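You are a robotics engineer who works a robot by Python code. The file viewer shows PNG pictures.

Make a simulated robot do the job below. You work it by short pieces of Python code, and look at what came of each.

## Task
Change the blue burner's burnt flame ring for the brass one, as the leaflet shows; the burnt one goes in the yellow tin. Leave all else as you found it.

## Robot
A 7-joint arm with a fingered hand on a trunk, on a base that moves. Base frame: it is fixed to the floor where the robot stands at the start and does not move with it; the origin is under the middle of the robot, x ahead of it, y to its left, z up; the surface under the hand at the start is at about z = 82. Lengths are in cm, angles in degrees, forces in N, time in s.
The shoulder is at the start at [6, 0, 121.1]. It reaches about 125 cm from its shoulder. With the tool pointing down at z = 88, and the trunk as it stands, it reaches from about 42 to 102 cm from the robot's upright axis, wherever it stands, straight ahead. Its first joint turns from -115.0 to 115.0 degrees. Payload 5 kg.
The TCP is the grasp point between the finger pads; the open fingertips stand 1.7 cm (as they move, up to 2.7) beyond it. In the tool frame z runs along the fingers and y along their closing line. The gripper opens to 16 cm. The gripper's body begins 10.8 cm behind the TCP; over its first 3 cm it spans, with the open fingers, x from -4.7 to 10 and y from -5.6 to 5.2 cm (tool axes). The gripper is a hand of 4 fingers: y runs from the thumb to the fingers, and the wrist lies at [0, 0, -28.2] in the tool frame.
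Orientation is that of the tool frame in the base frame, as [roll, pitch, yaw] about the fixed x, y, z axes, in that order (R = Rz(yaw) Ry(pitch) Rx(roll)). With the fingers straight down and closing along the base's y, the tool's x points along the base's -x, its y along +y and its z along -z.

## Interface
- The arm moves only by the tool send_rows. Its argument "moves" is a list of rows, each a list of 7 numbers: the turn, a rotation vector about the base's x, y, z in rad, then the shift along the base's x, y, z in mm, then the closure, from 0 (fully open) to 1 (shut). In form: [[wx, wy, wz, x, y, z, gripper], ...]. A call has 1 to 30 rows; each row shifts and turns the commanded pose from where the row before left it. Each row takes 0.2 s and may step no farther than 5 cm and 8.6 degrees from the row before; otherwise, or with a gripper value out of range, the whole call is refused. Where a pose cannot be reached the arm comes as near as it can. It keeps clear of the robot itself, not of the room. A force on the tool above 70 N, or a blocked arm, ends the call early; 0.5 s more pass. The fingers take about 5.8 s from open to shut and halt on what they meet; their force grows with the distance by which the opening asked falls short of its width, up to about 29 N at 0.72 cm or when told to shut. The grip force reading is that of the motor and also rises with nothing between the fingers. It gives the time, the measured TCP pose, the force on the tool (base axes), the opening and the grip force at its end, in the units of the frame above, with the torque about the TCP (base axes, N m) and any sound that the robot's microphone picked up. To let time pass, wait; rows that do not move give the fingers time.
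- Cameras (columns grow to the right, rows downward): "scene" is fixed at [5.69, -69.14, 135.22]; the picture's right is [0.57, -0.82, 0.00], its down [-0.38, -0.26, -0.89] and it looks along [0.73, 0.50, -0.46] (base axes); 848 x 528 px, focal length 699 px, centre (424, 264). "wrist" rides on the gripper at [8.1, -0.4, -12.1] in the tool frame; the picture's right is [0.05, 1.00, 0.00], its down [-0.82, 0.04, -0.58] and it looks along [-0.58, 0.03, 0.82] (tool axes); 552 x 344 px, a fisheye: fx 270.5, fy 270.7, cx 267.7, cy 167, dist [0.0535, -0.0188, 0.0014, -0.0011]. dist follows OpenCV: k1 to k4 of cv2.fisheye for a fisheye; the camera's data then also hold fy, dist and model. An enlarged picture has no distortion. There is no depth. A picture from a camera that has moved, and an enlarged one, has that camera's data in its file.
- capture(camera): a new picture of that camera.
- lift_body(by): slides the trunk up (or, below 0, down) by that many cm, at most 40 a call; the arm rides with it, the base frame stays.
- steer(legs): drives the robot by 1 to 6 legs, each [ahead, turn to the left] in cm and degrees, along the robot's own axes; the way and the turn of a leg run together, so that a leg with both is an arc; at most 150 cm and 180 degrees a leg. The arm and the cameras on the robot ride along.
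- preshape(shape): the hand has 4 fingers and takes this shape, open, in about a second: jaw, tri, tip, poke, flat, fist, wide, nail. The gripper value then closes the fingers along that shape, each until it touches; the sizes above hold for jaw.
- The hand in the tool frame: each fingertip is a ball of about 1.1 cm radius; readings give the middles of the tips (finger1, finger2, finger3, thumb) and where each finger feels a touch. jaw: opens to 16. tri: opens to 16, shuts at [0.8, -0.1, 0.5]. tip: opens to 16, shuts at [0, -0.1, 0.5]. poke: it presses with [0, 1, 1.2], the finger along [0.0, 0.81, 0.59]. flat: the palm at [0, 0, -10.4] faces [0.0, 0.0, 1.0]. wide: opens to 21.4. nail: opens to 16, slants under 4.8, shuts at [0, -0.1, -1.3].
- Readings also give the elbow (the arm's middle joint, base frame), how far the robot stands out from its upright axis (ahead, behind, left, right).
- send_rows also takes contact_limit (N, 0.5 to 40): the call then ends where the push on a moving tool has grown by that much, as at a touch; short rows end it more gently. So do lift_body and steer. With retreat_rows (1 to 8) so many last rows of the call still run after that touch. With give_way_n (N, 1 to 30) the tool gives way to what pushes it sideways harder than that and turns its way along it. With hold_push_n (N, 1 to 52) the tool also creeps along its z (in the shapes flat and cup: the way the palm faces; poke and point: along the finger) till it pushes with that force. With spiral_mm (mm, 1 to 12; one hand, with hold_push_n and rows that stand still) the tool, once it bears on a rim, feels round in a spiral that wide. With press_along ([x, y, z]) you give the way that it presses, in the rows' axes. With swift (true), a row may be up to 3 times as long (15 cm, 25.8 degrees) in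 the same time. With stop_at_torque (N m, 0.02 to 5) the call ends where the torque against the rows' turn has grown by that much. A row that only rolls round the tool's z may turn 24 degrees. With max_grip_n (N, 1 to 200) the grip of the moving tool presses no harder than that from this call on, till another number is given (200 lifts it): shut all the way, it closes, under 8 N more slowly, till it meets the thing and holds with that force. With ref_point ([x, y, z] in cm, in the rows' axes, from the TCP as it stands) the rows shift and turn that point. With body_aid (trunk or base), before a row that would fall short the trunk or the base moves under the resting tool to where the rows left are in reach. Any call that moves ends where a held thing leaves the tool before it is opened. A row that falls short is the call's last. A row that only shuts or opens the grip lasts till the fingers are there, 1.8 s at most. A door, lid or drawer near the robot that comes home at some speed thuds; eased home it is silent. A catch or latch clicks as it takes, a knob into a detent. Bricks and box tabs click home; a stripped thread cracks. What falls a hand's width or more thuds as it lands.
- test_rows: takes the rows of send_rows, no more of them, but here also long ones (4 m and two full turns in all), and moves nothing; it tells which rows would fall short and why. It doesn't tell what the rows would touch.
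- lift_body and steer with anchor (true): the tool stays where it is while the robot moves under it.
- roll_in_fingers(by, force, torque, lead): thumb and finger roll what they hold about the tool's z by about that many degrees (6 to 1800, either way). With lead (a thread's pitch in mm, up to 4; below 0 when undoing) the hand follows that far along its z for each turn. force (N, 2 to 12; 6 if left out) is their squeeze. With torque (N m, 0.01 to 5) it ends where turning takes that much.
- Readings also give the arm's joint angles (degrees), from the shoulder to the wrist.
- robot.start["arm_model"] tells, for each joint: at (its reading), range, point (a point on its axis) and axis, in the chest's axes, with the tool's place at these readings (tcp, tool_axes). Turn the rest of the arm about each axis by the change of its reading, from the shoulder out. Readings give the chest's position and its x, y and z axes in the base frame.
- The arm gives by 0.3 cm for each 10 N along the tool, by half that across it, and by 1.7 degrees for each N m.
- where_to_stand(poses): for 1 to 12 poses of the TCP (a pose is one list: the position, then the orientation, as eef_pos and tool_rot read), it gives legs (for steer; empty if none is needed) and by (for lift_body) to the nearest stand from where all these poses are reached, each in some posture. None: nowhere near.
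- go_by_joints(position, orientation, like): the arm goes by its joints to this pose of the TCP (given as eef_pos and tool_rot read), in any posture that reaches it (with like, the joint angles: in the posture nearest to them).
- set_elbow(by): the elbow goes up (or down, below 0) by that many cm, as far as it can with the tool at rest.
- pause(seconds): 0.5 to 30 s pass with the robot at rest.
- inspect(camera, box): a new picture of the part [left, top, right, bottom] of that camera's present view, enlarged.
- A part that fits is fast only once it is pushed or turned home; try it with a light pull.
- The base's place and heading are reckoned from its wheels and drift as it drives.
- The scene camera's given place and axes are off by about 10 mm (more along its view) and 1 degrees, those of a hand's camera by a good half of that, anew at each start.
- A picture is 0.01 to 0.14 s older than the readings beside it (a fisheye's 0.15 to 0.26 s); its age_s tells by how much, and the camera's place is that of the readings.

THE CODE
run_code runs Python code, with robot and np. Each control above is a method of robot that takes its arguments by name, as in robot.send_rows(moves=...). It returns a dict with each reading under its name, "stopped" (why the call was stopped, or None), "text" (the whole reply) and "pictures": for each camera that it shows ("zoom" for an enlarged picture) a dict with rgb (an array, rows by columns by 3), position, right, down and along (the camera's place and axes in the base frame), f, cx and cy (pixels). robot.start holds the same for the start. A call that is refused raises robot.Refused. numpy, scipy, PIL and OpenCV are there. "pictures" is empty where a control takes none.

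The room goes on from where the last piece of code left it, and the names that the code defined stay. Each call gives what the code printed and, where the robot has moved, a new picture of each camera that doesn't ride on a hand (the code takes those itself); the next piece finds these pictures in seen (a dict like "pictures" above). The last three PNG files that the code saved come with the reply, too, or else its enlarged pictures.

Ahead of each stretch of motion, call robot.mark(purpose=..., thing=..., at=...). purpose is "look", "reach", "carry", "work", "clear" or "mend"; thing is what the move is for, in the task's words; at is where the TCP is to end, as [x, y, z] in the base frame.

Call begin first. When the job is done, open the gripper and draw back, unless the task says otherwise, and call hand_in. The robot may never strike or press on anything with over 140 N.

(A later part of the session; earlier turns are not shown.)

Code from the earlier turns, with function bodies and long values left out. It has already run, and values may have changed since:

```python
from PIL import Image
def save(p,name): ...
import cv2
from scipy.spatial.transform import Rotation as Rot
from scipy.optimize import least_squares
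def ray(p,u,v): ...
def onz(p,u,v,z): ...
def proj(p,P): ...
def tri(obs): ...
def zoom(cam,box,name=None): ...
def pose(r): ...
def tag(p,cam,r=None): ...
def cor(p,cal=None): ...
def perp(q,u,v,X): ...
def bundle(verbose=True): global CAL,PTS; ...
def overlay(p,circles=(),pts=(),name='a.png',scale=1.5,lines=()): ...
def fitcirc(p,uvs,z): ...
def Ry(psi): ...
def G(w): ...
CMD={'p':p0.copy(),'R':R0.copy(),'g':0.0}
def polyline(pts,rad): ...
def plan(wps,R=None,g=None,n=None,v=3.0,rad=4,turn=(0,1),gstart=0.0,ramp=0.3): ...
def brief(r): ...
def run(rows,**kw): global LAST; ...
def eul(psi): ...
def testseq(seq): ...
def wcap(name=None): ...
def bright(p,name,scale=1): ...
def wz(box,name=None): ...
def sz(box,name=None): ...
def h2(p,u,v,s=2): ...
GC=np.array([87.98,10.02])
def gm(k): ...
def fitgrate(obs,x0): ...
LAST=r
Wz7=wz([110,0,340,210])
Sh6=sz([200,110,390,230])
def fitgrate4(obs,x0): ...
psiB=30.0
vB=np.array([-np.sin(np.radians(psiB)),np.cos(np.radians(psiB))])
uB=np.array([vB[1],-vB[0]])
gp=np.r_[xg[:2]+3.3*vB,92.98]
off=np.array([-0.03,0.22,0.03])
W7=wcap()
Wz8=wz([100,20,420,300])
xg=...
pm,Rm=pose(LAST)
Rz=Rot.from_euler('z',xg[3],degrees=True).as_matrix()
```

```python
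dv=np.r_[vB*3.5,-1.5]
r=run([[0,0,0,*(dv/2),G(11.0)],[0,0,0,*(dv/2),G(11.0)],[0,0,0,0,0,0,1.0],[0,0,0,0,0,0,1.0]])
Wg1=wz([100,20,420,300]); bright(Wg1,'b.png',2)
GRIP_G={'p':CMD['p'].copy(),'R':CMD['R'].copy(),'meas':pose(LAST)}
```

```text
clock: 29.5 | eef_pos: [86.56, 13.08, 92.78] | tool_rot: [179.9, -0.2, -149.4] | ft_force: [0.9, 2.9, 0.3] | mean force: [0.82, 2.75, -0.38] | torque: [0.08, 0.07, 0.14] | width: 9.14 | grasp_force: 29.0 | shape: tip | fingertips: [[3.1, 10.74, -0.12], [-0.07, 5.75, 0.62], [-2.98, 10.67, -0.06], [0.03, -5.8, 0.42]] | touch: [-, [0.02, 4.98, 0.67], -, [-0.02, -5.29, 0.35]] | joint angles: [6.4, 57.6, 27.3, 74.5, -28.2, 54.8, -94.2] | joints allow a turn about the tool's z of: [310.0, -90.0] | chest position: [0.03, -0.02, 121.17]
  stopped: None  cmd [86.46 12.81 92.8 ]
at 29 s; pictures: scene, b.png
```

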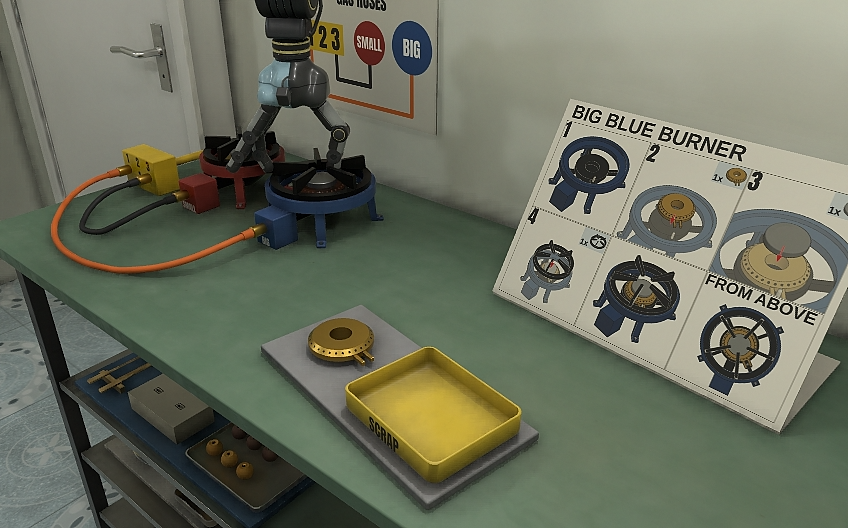

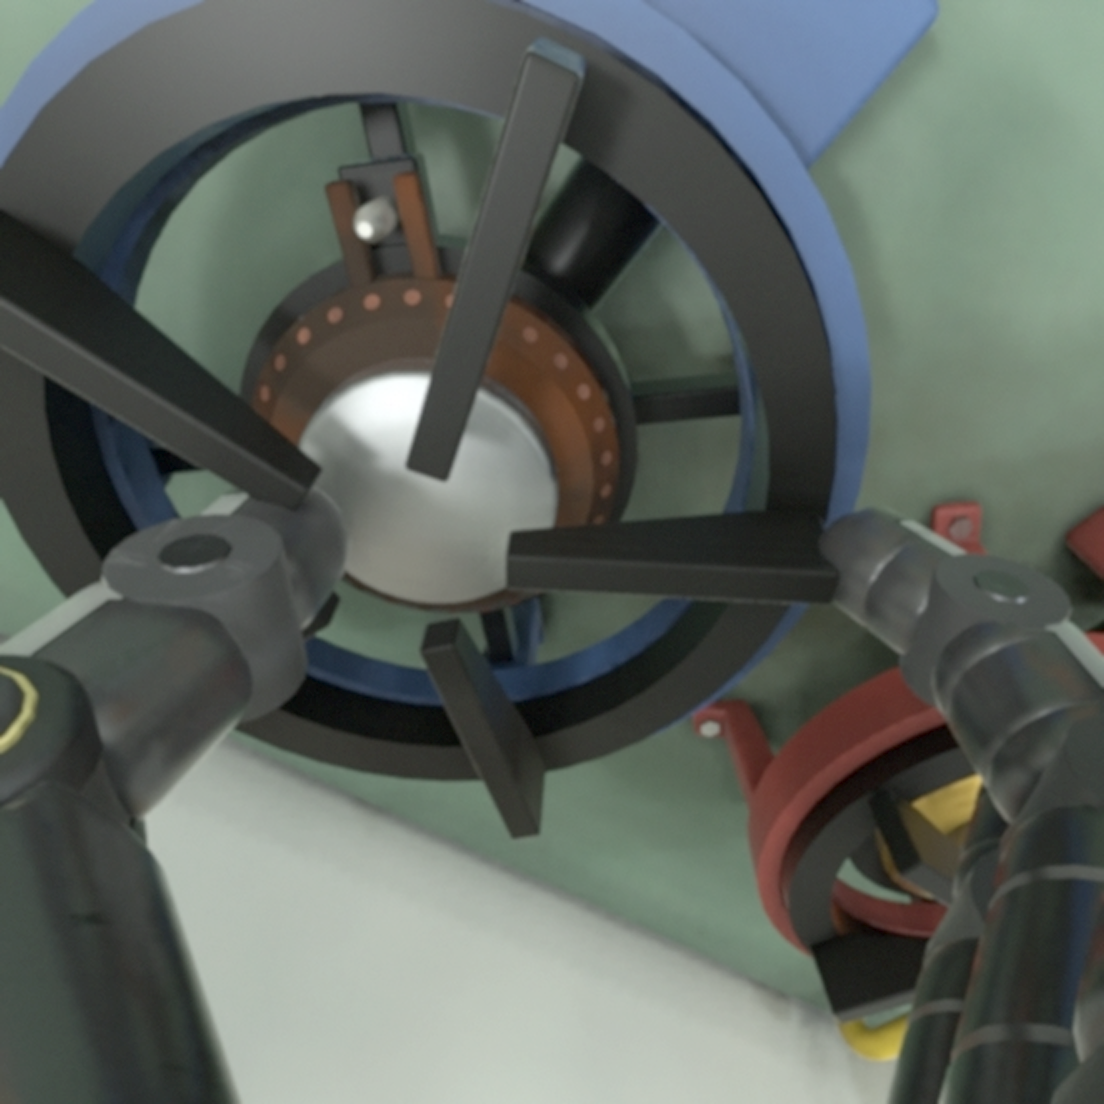

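```python
robot.mark(purpose='carry',thing="blue burner's pan support",at=[84.5,-8.5,85.8])
r=run(plan([CMD['p']+[0,0.1,4.0]],n=8))
Wg2=wz([100,20,420,300]); bright(Wg2,'b.png',2)
Sh8=sz([220,110,390,225],'c.png')
```

```text
clock: 31.4 | eef_pos: [86.46, 13.15, 96.84] | tool_rot: [179.6, -0.2, -149.8] | ft_force: [0.1, 0.0, -12.3] | torque: [0.34, 0.2, 0.0] | width: 9.11 | grasp_force: 29.4 | shape: tip | fingertips: [[3.02, 10.15, 0.16], [-0.07, 5.75, 0.62], [-2.93, 10.32, 0.13], [0.03, -5.8, 0.42]] | touch: [-, [-0.02, 5.0, 0.72], -, [-0.02, -5.3, 0.44]] | joint angles: [6.9, 54.9, 28.2, 74.4, -26.9, 57.5, -94.6] | joints allow a turn about the tool's z of: [310.0, -90.0] | chest position: [0.08, 0.05, 121.17]
  stopped: None  cmd [86.46 12.91 96.8 ]
at 31 s; pictures: scene, b.png, c.png
```

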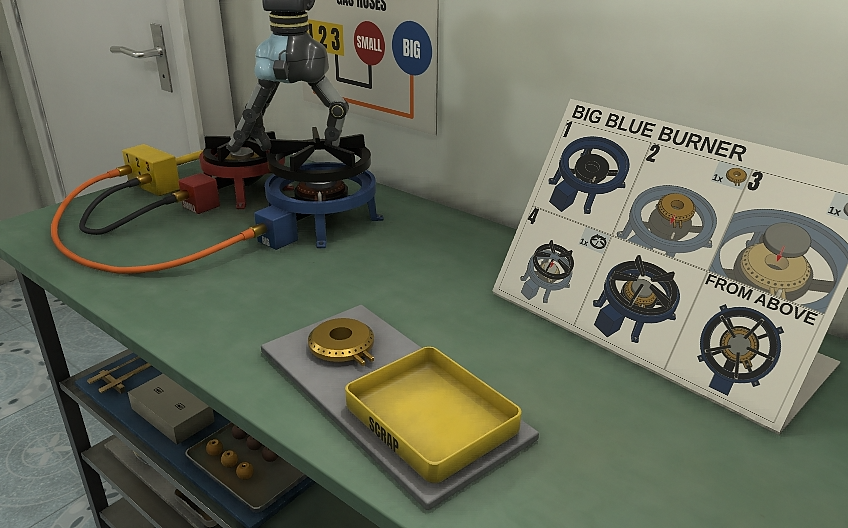

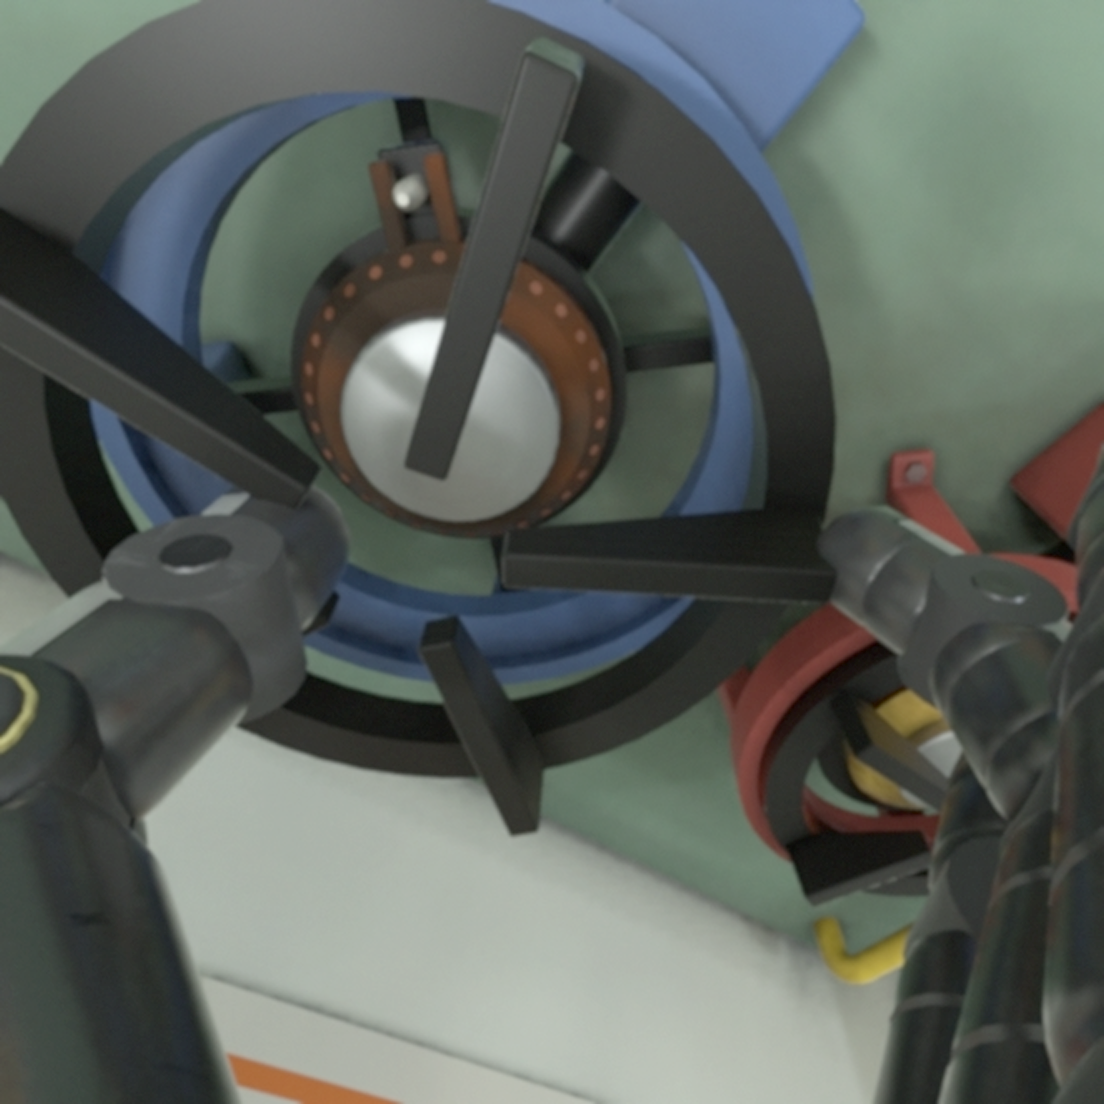

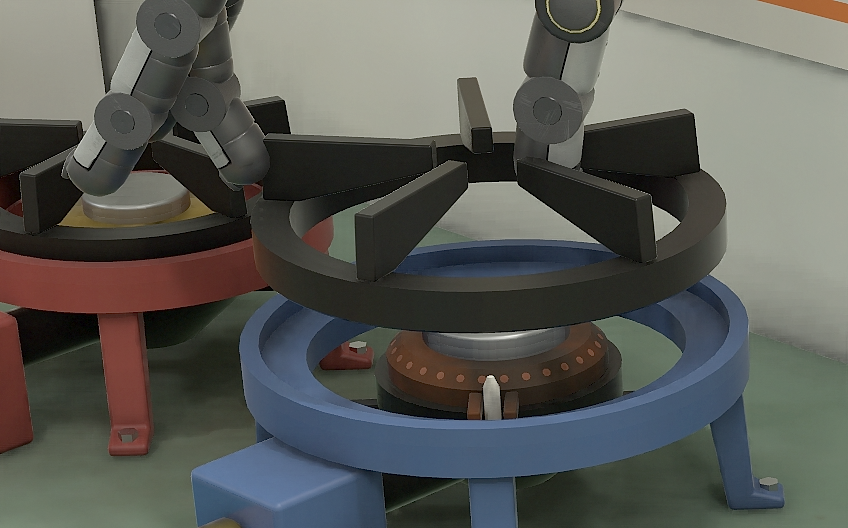

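```python
GRIP_G['lift']=(CMD['p'].copy(),pose(LAST))
robot.mark(purpose='carry',thing="blue burner's pan support",at=[81.3,-11.0,85.7])
r=run(plan([[81.3,-11.0,96.8],[81.3,-11.0,86.9]],n=20,rad=4))
if not r['stopped']:
    r=run([[0,0,0,0,0,-1.5,1.0]]*14,contact_limit=7)
Sh9=sz([300,150,520,320],'c.png')
```

```text
clock: 35.8 | eef_pos: [81.31, -10.79, 86.9] | tool_rot: [179.9, -0.2, -149.9] | ft_force: [-0.4, -0.7, -11.2] | torque: [0.36, 0.24, 0.0] | width: 9.11 | grasp_force: 29.2 | shape: tip | fingertips: [[3.02, 10.15, 0.16], [-0.07, 5.75, 0.62], [-2.93, 10.32, 0.13], [0.03, -5.8, 0.42]] | touch: [-, [-0.02, 4.98, 0.74], -, [0.01, -5.26, 0.29]] | joint angles: [25.1, 57.0, 26.4, 85.5, -31.7, 45.3, -106.7] | joints allow a turn about the tool's z of: [340.0, -80.0] | chest position: [0.08, -0.0, 121.18]
  stopped: None  cmd [ 81.3 -11.   86.9]
clock: 38.4 | eef_pos: [81.32, -10.77, 85.8] | tool_rot: [180.0, -0.1, -149.9] | ft_force: [-0.4, 0.5, -9.3] | torque: [0.25, 0.14, -0.01] | width: 9.11 | grasp_force: 28.5 | shape: tip | fingertips: [[3.02, 10.15, 0.16], [-0.07, 5.75, 0.62], [-2.93, 10.32, 0.13], [0.03, -5.8, 0.42]] | touch: [-, [0.04, 4.98, 0.72], -, [-0.05, -5.41, 0.37]] | joint angles: [24.8, 57.7, 25.9, 85.4, -32.0, 44.4, -106.3] | joints allow a turn about the tool's z of: [340.0, -80.0] | chest position: [0.07, -0.0, 121.17] | stopped in row 11: the force on the tool changed by as much as was asked; the commanded pose now lies on the row's line, as far along as the tool got
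  stopped: stopped in row 11: the force on the tool changed by as much as was asked; the commanded pose now lies on the row's line, as far along as the tool got  cmd [ 81.32 -10.77  85.8 ]
at 38 s; pictures: scene, c.png
```

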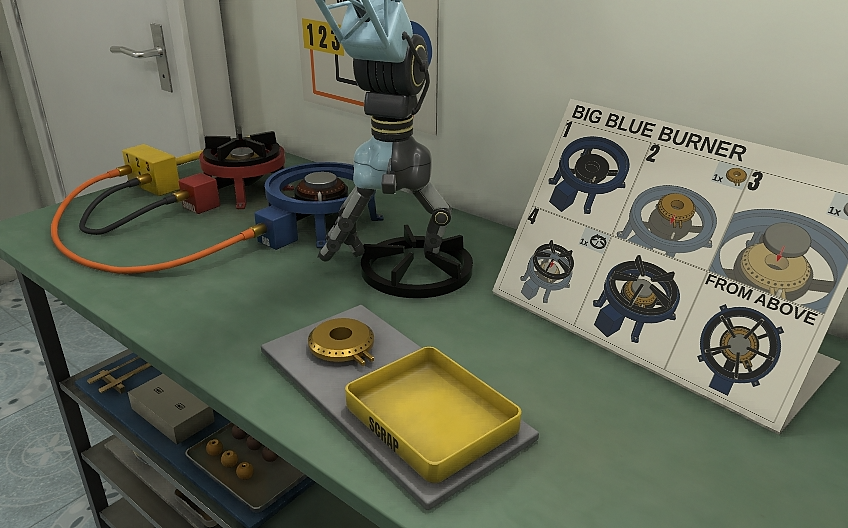

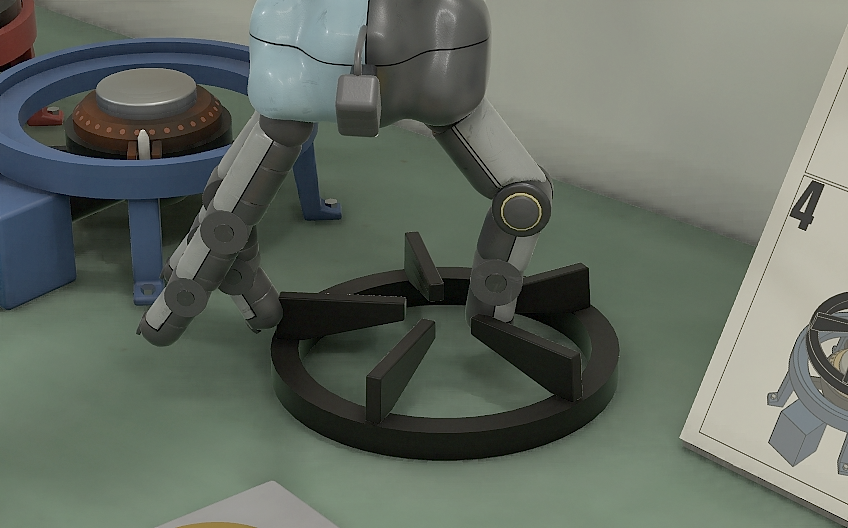

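```python
CMD['p']=np.array([81.3,-11.0,85.8]); CMD['R']=Ry(psiB)
robot.mark(purpose='clear',thing="blue burner's pan support",at=[81.3,-11.0,94.0])
r=run([[0,0,0,0,0,-1.2,1.0],[0,0,0,0,0,0,G(11.7)]])
SET_G={'p':CMD['p'].copy(),'meas':pose(LAST)}
Wg3=wz([100,20,420,300])
r=run(plan([CMD['p']+[0,0,5],[81.8,-9.5,94.0]],n=6,rad=2))
r=robot.preshape(shape='jaw'); LAST=r; CMD['g']=0
robot.mark(purpose='reach',thing="blue burner's cap",at=[88.1,10.0,91.5])
r=run(plan([[86.8,5.5,97.0],[88.1,9.8,96.0]],Ry(30),G(7.2),n=16,rad=4))
```

```text
clock: 40.0 | eef_pos: [81.31, -10.77, 85.74] | tool_rot: [180.0, -0.1, -149.9] | ft_force: [0.1, 0.9, 0.2] | torque: [-0.03, 0.01, 0.0] | width: 11.76 | grasp_force: 0.1 | shape: tip | fingertips: [[3.08, 12.62, -1.46], [0.01, 6.94, 0.67], [-3.02, 12.42, -1.37], [0.06, -7.04, 0.36]] | joint angles: [24.8, 57.9, 25.9, 85.4, -32.1, 44.4, -106.3] | joints allow a turn about the tool's z of: [340.0, -80.0] | chest position: [-0.09, 0.1, 121.18]
  stopped: None  cmd [ 81.3  -11.    85.68]
clock: 41.5 | eef_pos: [81.8, -9.39, 94.07] | tool_rot: [180.0, -0.1, -149.9] | ft_force: [-0.4, 0.9, -0.3] | torque: [-0.04, 0.0, 0.02] | width: 11.76 | grasp_force: 0.1 | shape: tip | fingertips: [[3.08, 12.62, -1.46], [0.01, 6.94, 0.67], [-3.05, 12.24, -1.34], [0.06, -7.04, 0.36]] | joint angles: [25.2, 51.9, 28.5, 85.6, -29.4, 50.1, -107.0] | joints allow a turn about the tool's z of: [340.0, -80.0] | chest position: [-0.08, 0.09, 121.18]
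  stopped: None  cmd [81.8 -9.5 94. ]
clock: 47.9 | eef_pos: [88.02, 10.09, 96.19] | tool_rot: [180.0, -0.2, -149.9] | ft_force: [0.0, 0.2, 0.1] | torque: [-0.02, 0.0, 0.03] | width: 7.11 | grasp_force: 0.1 | shape: jaw | fingertips: [[3.05, 4.61, 0.61], [0.0, 4.57, 0.57], [-2.96, 4.59, 0.61], [0.0, -4.77, 0.47]] | joint angles: [8.7, 56.7, 28.4, 72.0, -28.0, 58.2, -96.6] | joints allow a turn about the tool's z of: [310.0, -90.0] | chest position: [-0.09, 0.11, 121.18]
  stopped: None  cmd [88.1  9.8 96. ]
at 48 s; pictures: scene, 090_zoom.png
```

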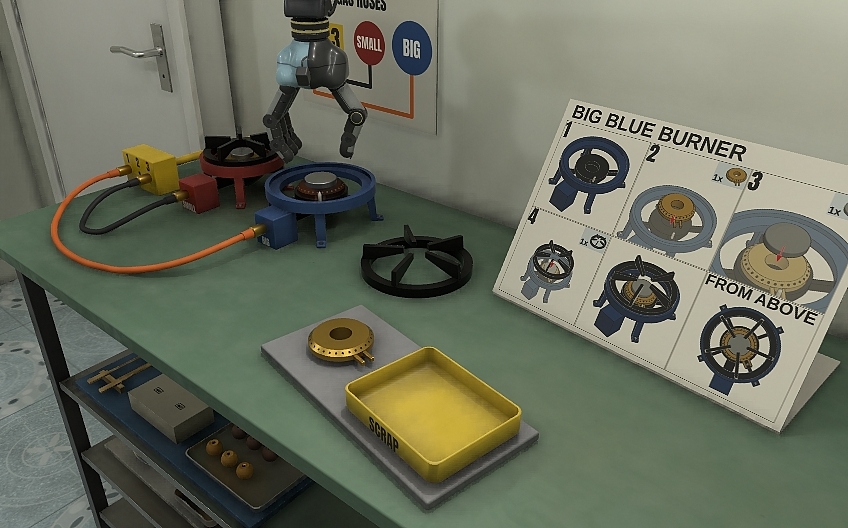

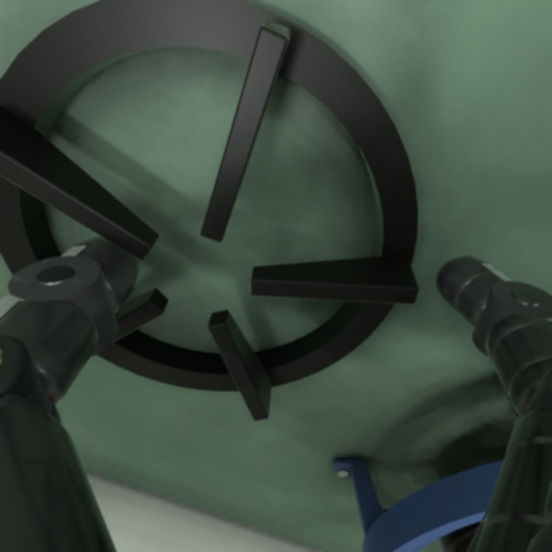

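```python
Wc0=wz([175,20,365,210]); 
cx,cy=88.15,9.95
overlay(Wc0,[(cx,cy,90.55,2.75),(cx,cy,89.76,3.57),(cx,cy,89.16,4.15),(cx,cy,88.5,4.62),(cx,cy,89.3,7.1)],name='b.png',scale=2)
Sc0=sz([280,150,362,205]); cx,cy=GC
overlay(Sc0,[(cx,cy,90.7,2.55),(cx,cy,90.5,2.75),(cx,cy,89.76,2.75),(cx,cy,89.76,3.57),(cx,cy,89.16,4.15),(cx,cy,88.5,4.62),(cx,cy,89.88,8.82)],name='c.png',scale=2)
```

```text
at 48 s; pictures: b.png, c.png
```

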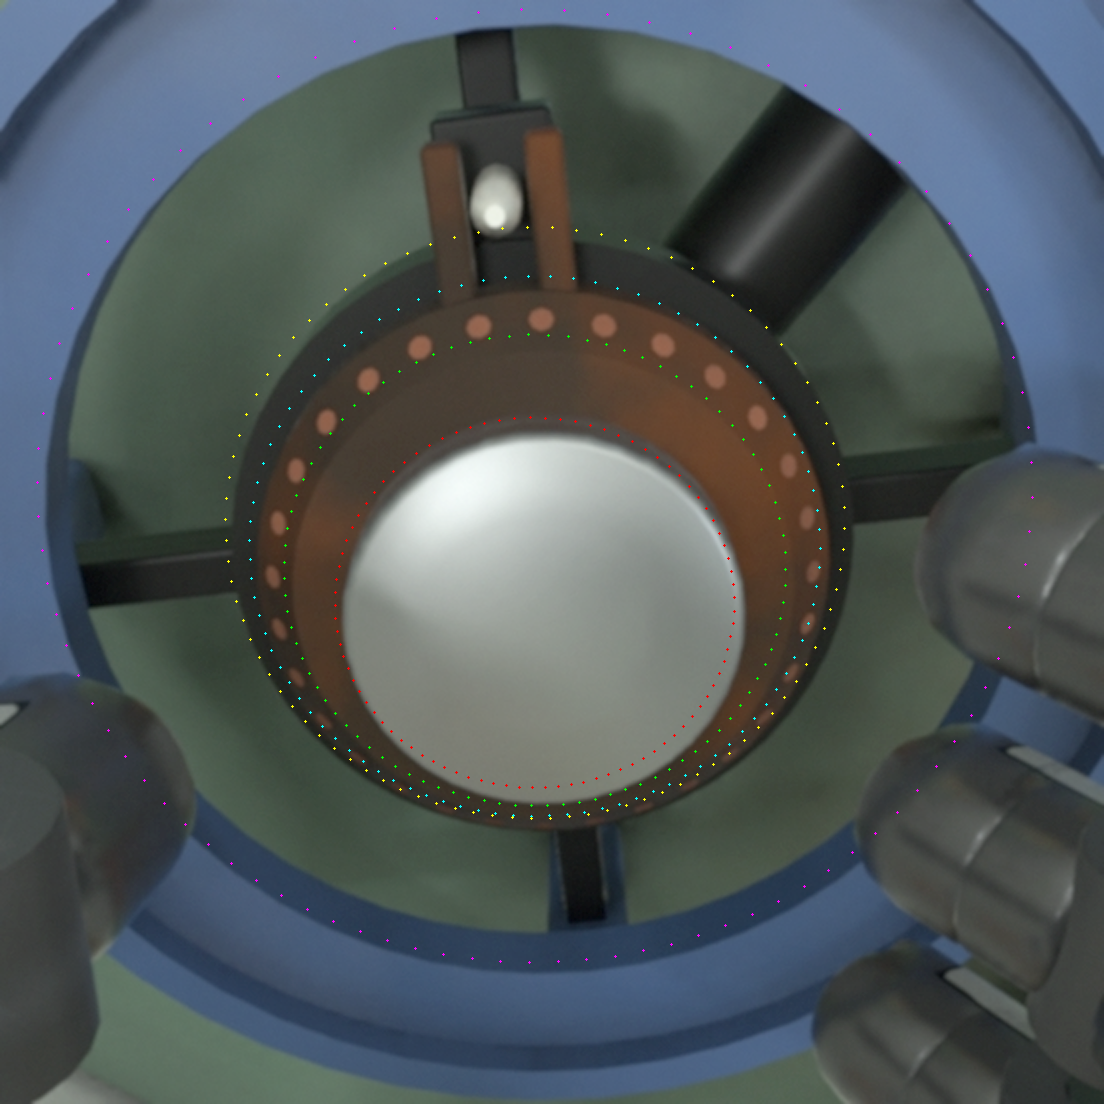

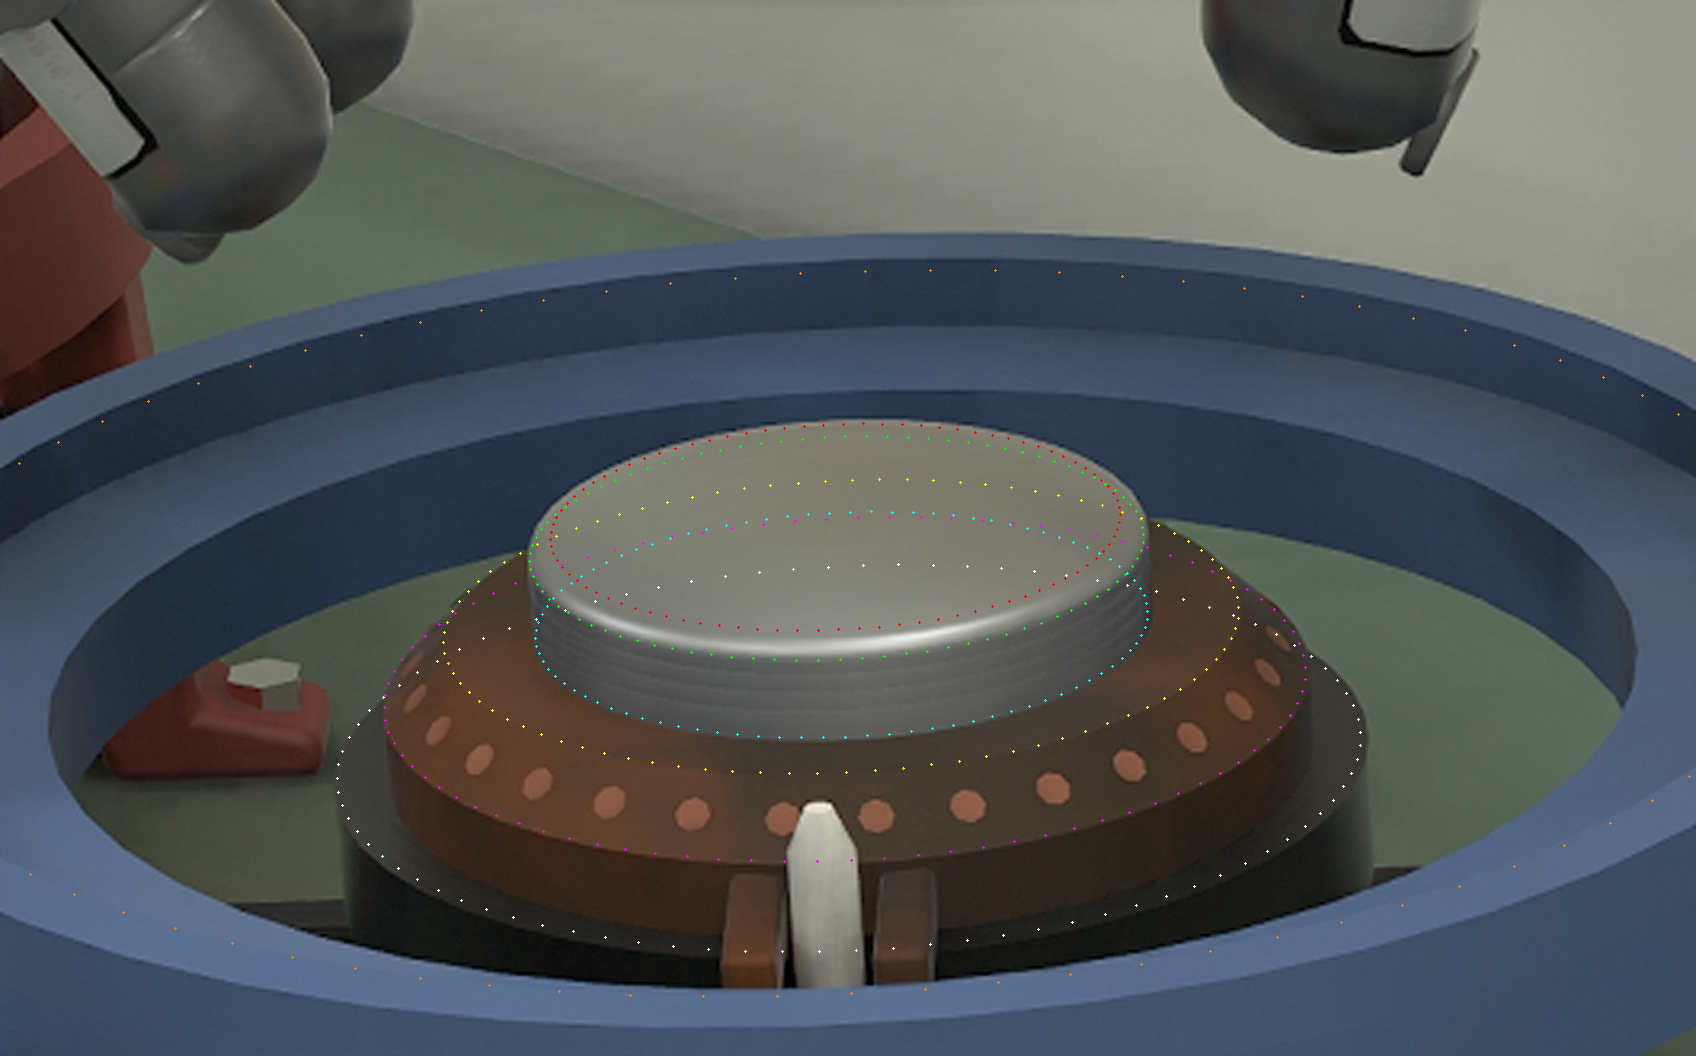

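```python
from scipy.ndimage import map_coordinates, gaussian_filter
def edgefit(p,c0,circles,fitz=True,win=(10,4,3),name=None,thr=2.0,tilt=False):
    # circles: (dz, r, a0, a1) angles in base degrees
    q=cor(p); im=gaussian_filter(255*(p['rgb']/255.)**0.7,(0.8,0.8,0)); x=np.r_[np.array(c0,float),0,0]
    for w in win:
        E=[]
        Rt=Rot.from_rotvec([x[3],x[4],0]).as_matrix()
        for dz,r_,a0,a1 in circles:
            t=np.radians(np.arange(a0,a1,3.)); e=np.stack([np.cos(t),np.sin(t),0*t],1)
            A=proj(q,x[:3]+(r_*e+[0,0,dz])@Rt.T); B=proj(q,x[:3]+((r_+.1)*e+[0,0,dz])@Rt.T); N=(B-A)/np.linalg.norm(B-A,axis=1)[:,None]
            for a,n_ in zip(A,N):
                s=np.arange(-w,w+.01,.25); U=a+s[:,None]*n_
                if U.min()<1 or U[:,0].max()>im.shape[1]-2 or U[:,1].max()>im.shape[0]-2: continue
                v=np.stack([map_coordinates(im[...,k],[U[:,1],U[:,0]],order=1) for k in range(3)],1)
                g=np.linalg.norm(v[4:]-v[:-4],axis=1); i=g.argmax()
                if g[i]>thr and 0<i<len(g)-1: E.append((dz,r_,U[i+2]))
        D=np.array([ray(q,*e[2])[1] for e in E]); o=q['position']; DZ=np.array([e[0] for e in E]); RR=np.array([e[1] for e in E])
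        def f(y):
            c_=np.array([y[0],y[1],y[2] if fitz else c0[2]]); Rt=Rot.from_rotvec([y[3],y[4],0]).as_matrix() if tilt else np.eye(3)
            o2=Rt.T@(o-c_); D2=D@Rt
            X=o2+D2*((DZ-o2[2])/D2[:,2])[:,None]
            return np.r_[np.linalg.norm(X[:,:2],axis=1)-RR,1e-3*(y[2]-c0[2]),1e-3*y[3:]]
        s=least_squares(f,x,loss='cauchy',f_scale=0.03); x=s.x
    if name:
        o_=cv2.resize(im.astype(np.uint8),None,fx=2,fy=2)
        for e,res in zip(E,s.fun): cv2.circle(o_,tuple(int(v) for v in e[2]*2+.5),2,(0,255,0) if abs(res)<.06 else (255,0,0),-1)
        Image.fromarray(o_).save(name)
    print('fit',x[:3],'tilt',np.degrees(x[3:]),'n',len(E),'med',round(np.median(abs(s.fun)),3), 'tool',p['tR'].T@(x[:3]-p['tp']) if 'tp' in p else '')
    return x[:3]
cc=edgefit(Wc0,[88.28,10.15,90.55],[(0,2.76,-90,150)],name='a.png')
cc2=edgefit(Wc0,[88.28,10.15,90.55],[(0,2.76,-90,150)],fitz=False)
cb=edgefit(Wc0,[88.28,10.15,89.3],[(0,7.1,150,280),(0,7.1,-20,80),(-.82,4.64,110,170),(-.82,4.64,250,310)],name='b.png')
cb=edgefit(Wc0,[88.28,10.15,89.16],[(0,4.15,0,360)],win=(4,3),name='c.png')
```

```text
fit [88.23 10.14 90.7 ] tilt [0. 0.] n 77 med 0.005 tool [-0.22 -0.06  5.49]
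fit [88.31 10.2  90.55] tilt [0. 0.] n 80 med 0.011 tool [-0.32 -0.05  5.64]
fit [88.22 10.13 89.4 ] tilt [0. 0.] n 113 med 0.007 tool [-0.21 -0.07  6.78]
fit [88.2  10.12 89.39] tilt [0. 0.] n 104 med 0.014 tool [-0.19 -0.06  6.8 ]
at 48 s; pictures: a.png, b.png, c.png
```

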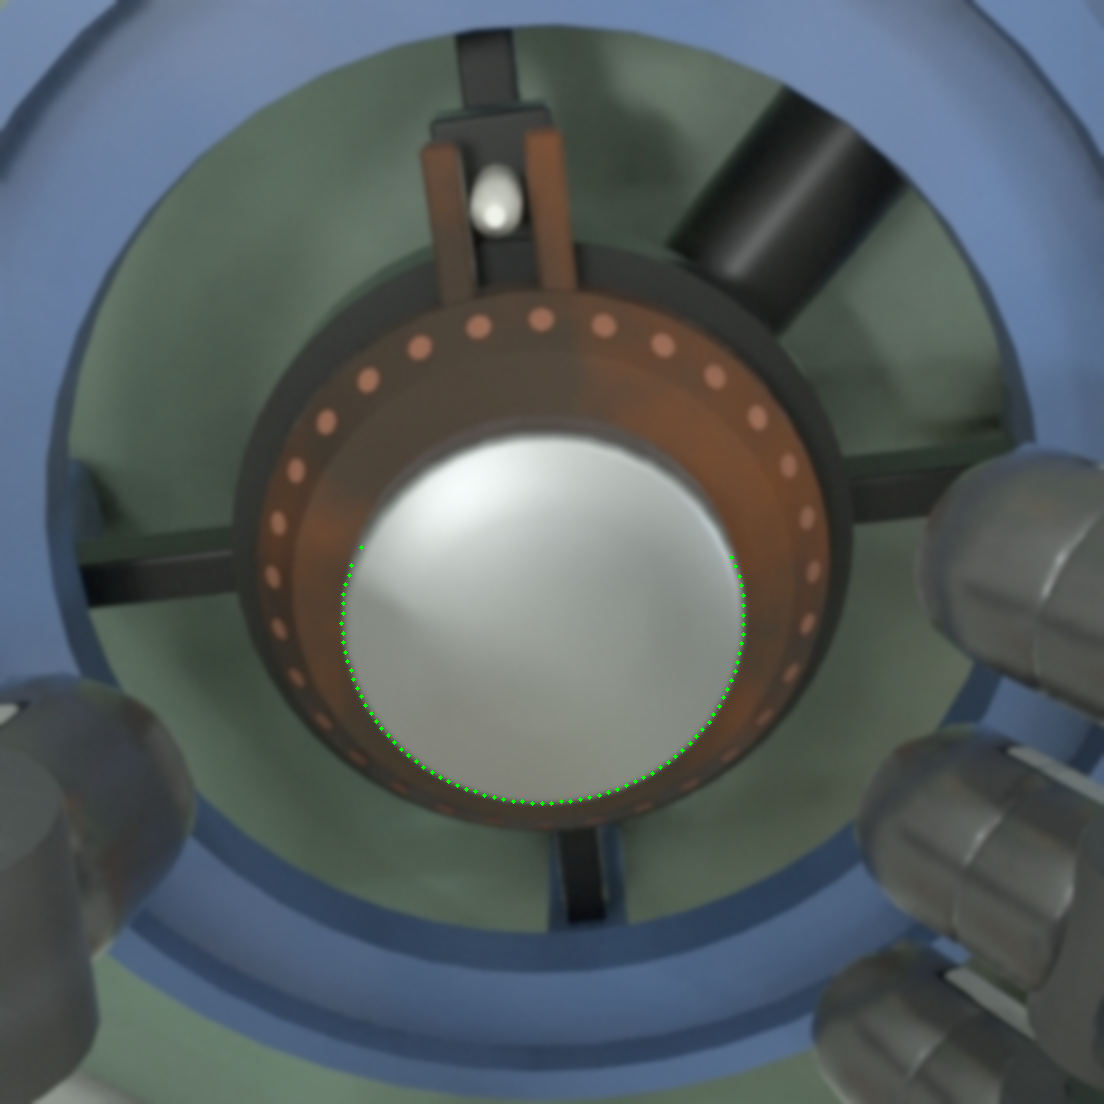

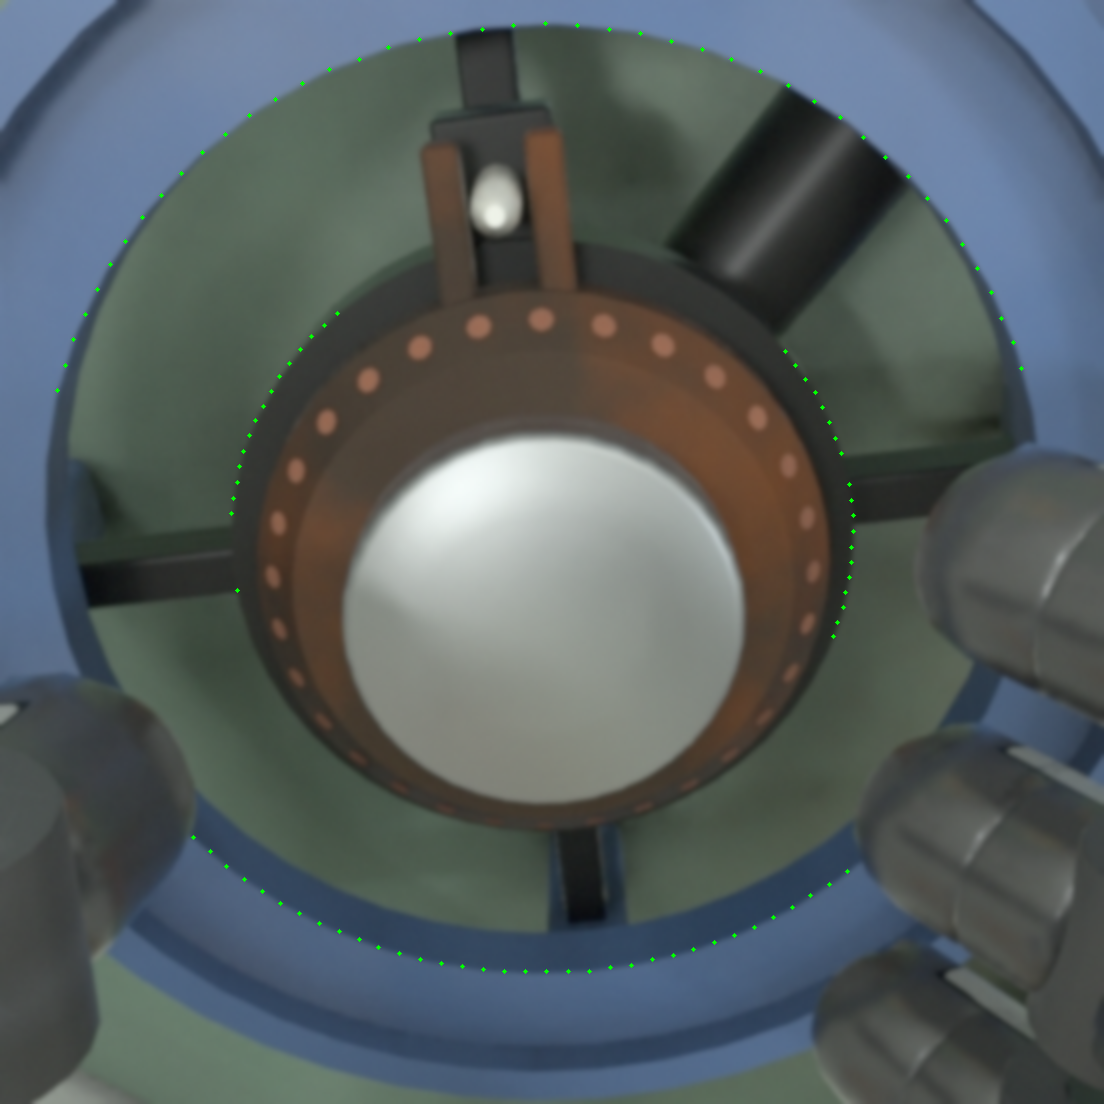

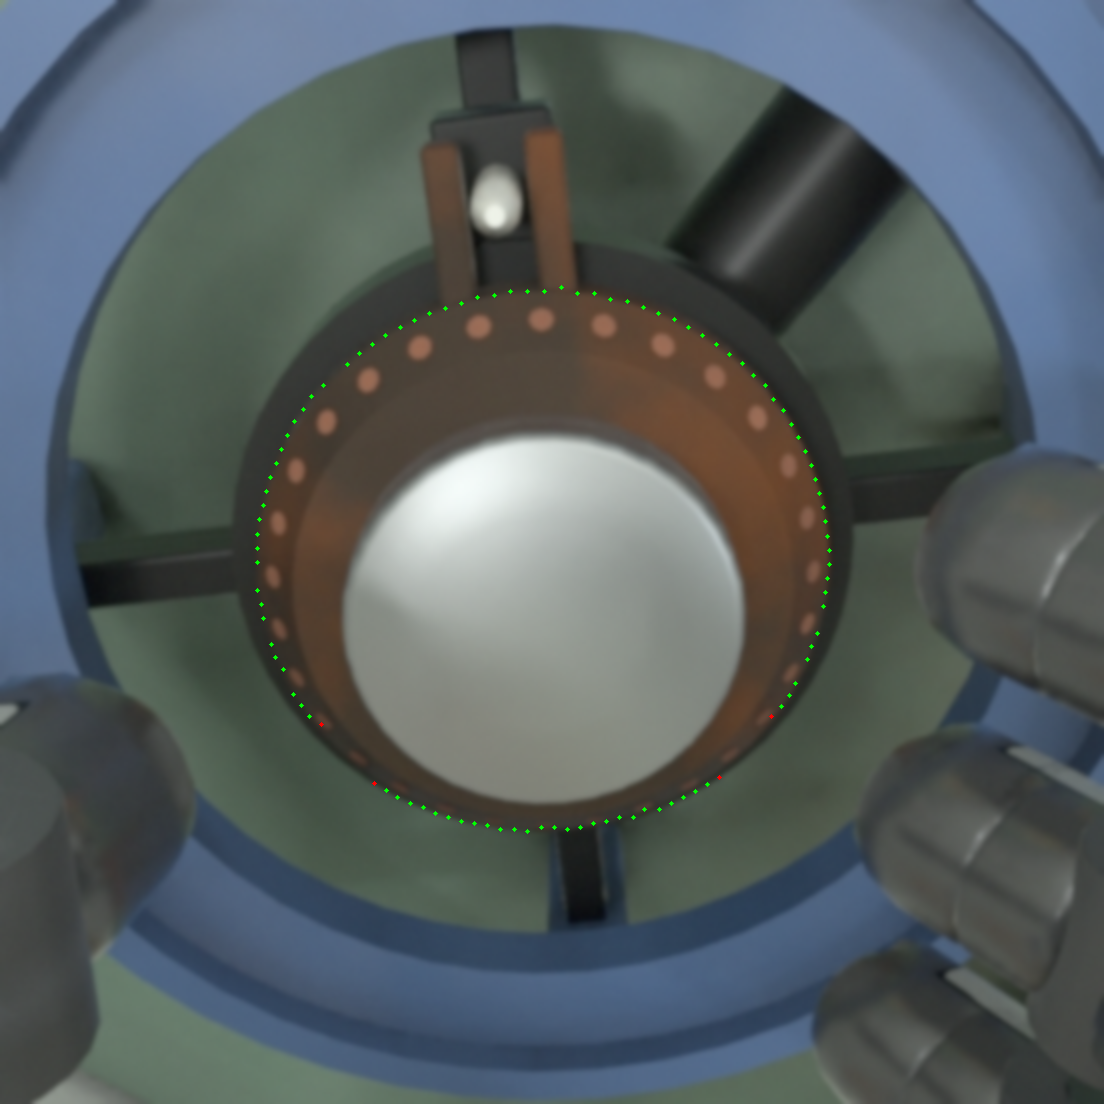

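```python
robot.mark(purpose='reach',thing="blue burner's cap",at=[88.2,10.15,91.45])
r=run(plan([[88.25,9.9,94],[88.25,9.9,91.42]],Ry(30),G(6.6),n=8,rad=1),contact_limit=4)
Wc1=wz([175,50,365,240]); 
cc=edgefit(Wc1,[88.22,10.12,90.6],[(0,2.76,-30,90),(0,2.7,180,270)],name='a.png')
Sc1=sz([280,150,362,205],'c.png')
```

```text
clock: 50.3 | eef_pos: [88.32, 10.0, 91.5] | tool_rot: [180.0, -0.2, -149.9] | ft_force: [0.0, -0.5, 0.6] | torque: [0.0, 0.04, 0.01] | width: 6.68 | grasp_force: 0.1 | shape: jaw | fingertips: [[2.95, 4.39, 0.59], [-0.09, 4.4, 0.59], [-2.99, 4.42, 0.61], [-0.03, -4.61, 0.37]] | joint angles: [8.0, 59.9, 27.3, 71.6, -28.9, 55.4, -96.2] | joints allow a turn about the tool's z of: [310.0, -90.0] | chest position: [-0.08, 0.1, 121.18]
  stopped: None  cmd [88.25  9.9  91.42]
fit [88.12  9.92 90.56] tilt [0. 0.] n 68 med 0.005 tool [0.21 0.03 0.94]
at 50 s; pictures: scene, a.png, c.png
```

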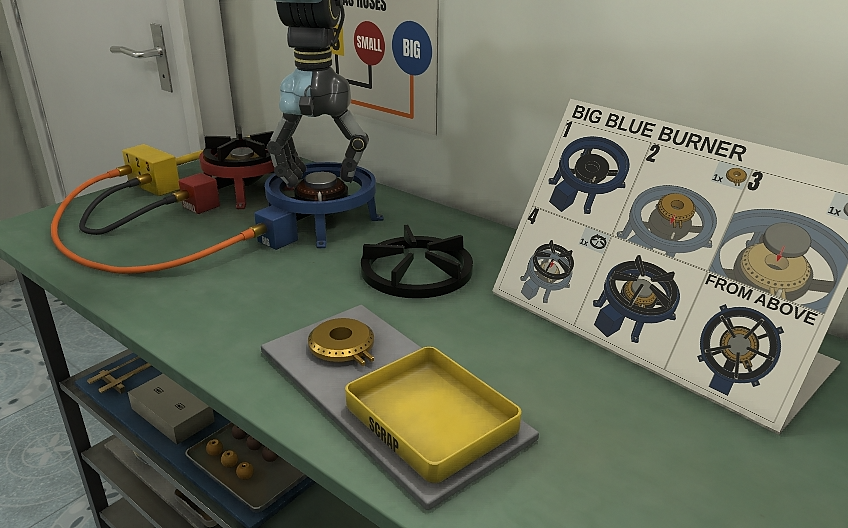

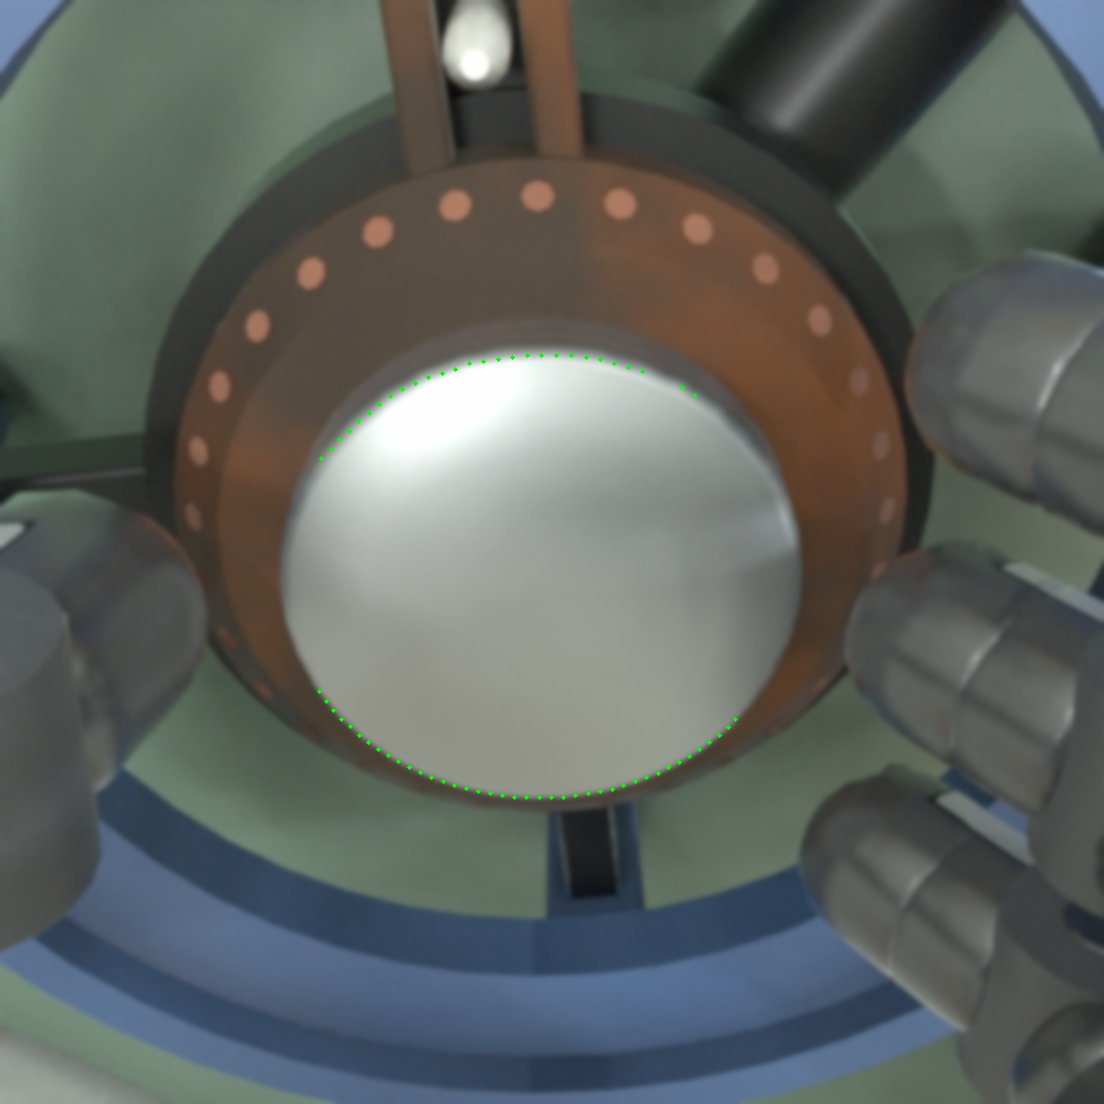

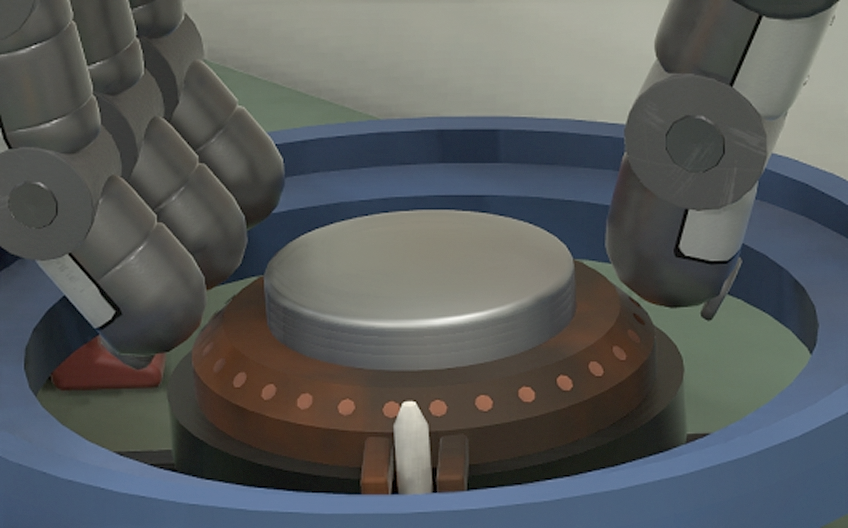

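```python
dv=np.r_[-1.8*uB+1.2*vB,-1.0]
r=run([[0,0,0,*dv,G(6.2)],[0,0,0,0,0,0,1.0],[0,0,0,0,0,0,1.0],[0,0,0,0,0,0,1.0]],max_grip_n=12)
GRIP_C={'p':CMD['p'].copy(),'meas':pose(LAST)}
Wc2=wz([175,50,365,240]); bright(Wc2,'a.png',2)
Sc2=sz([280,150,362,205],'c.png')
```

```text
clock: 54.4 | eef_pos: [87.98, 10.05, 91.51] | tool_rot: [-179.9, -0.1, -149.8] | ft_force: [-0.8, -0.5, 4.5] | mean force: [-1.25, -0.31, 3.45] | torque: [-0.06, 0.01, 0.01] | width: 3.41 | grasp_force: 5.7 | shape: jaw | fingertips: [[3.0, 0.88, 0.53], [0.06, 3.4, 0.58], [-3.05, 1.94, 0.63], [0.08, -3.35, 0.28]] | touch: [[2.32, 0.76, 1.05], [-0.1, 2.65, 1.13], [-2.39, 1.65, 1.17], [-0.13, -2.71, 1.12]] | joint angles: [8.0, 59.6, 27.2, 72.2, -29.0, 55.0, -96.0] | joints allow a turn about the tool's z of: [310.0, -90.0] | chest position: [-0.13, 0.11, 121.18]
  stopped: None  cmd [88.03  9.91 91.32]
at 54 s; pictures: scene, a.png, c.png
```

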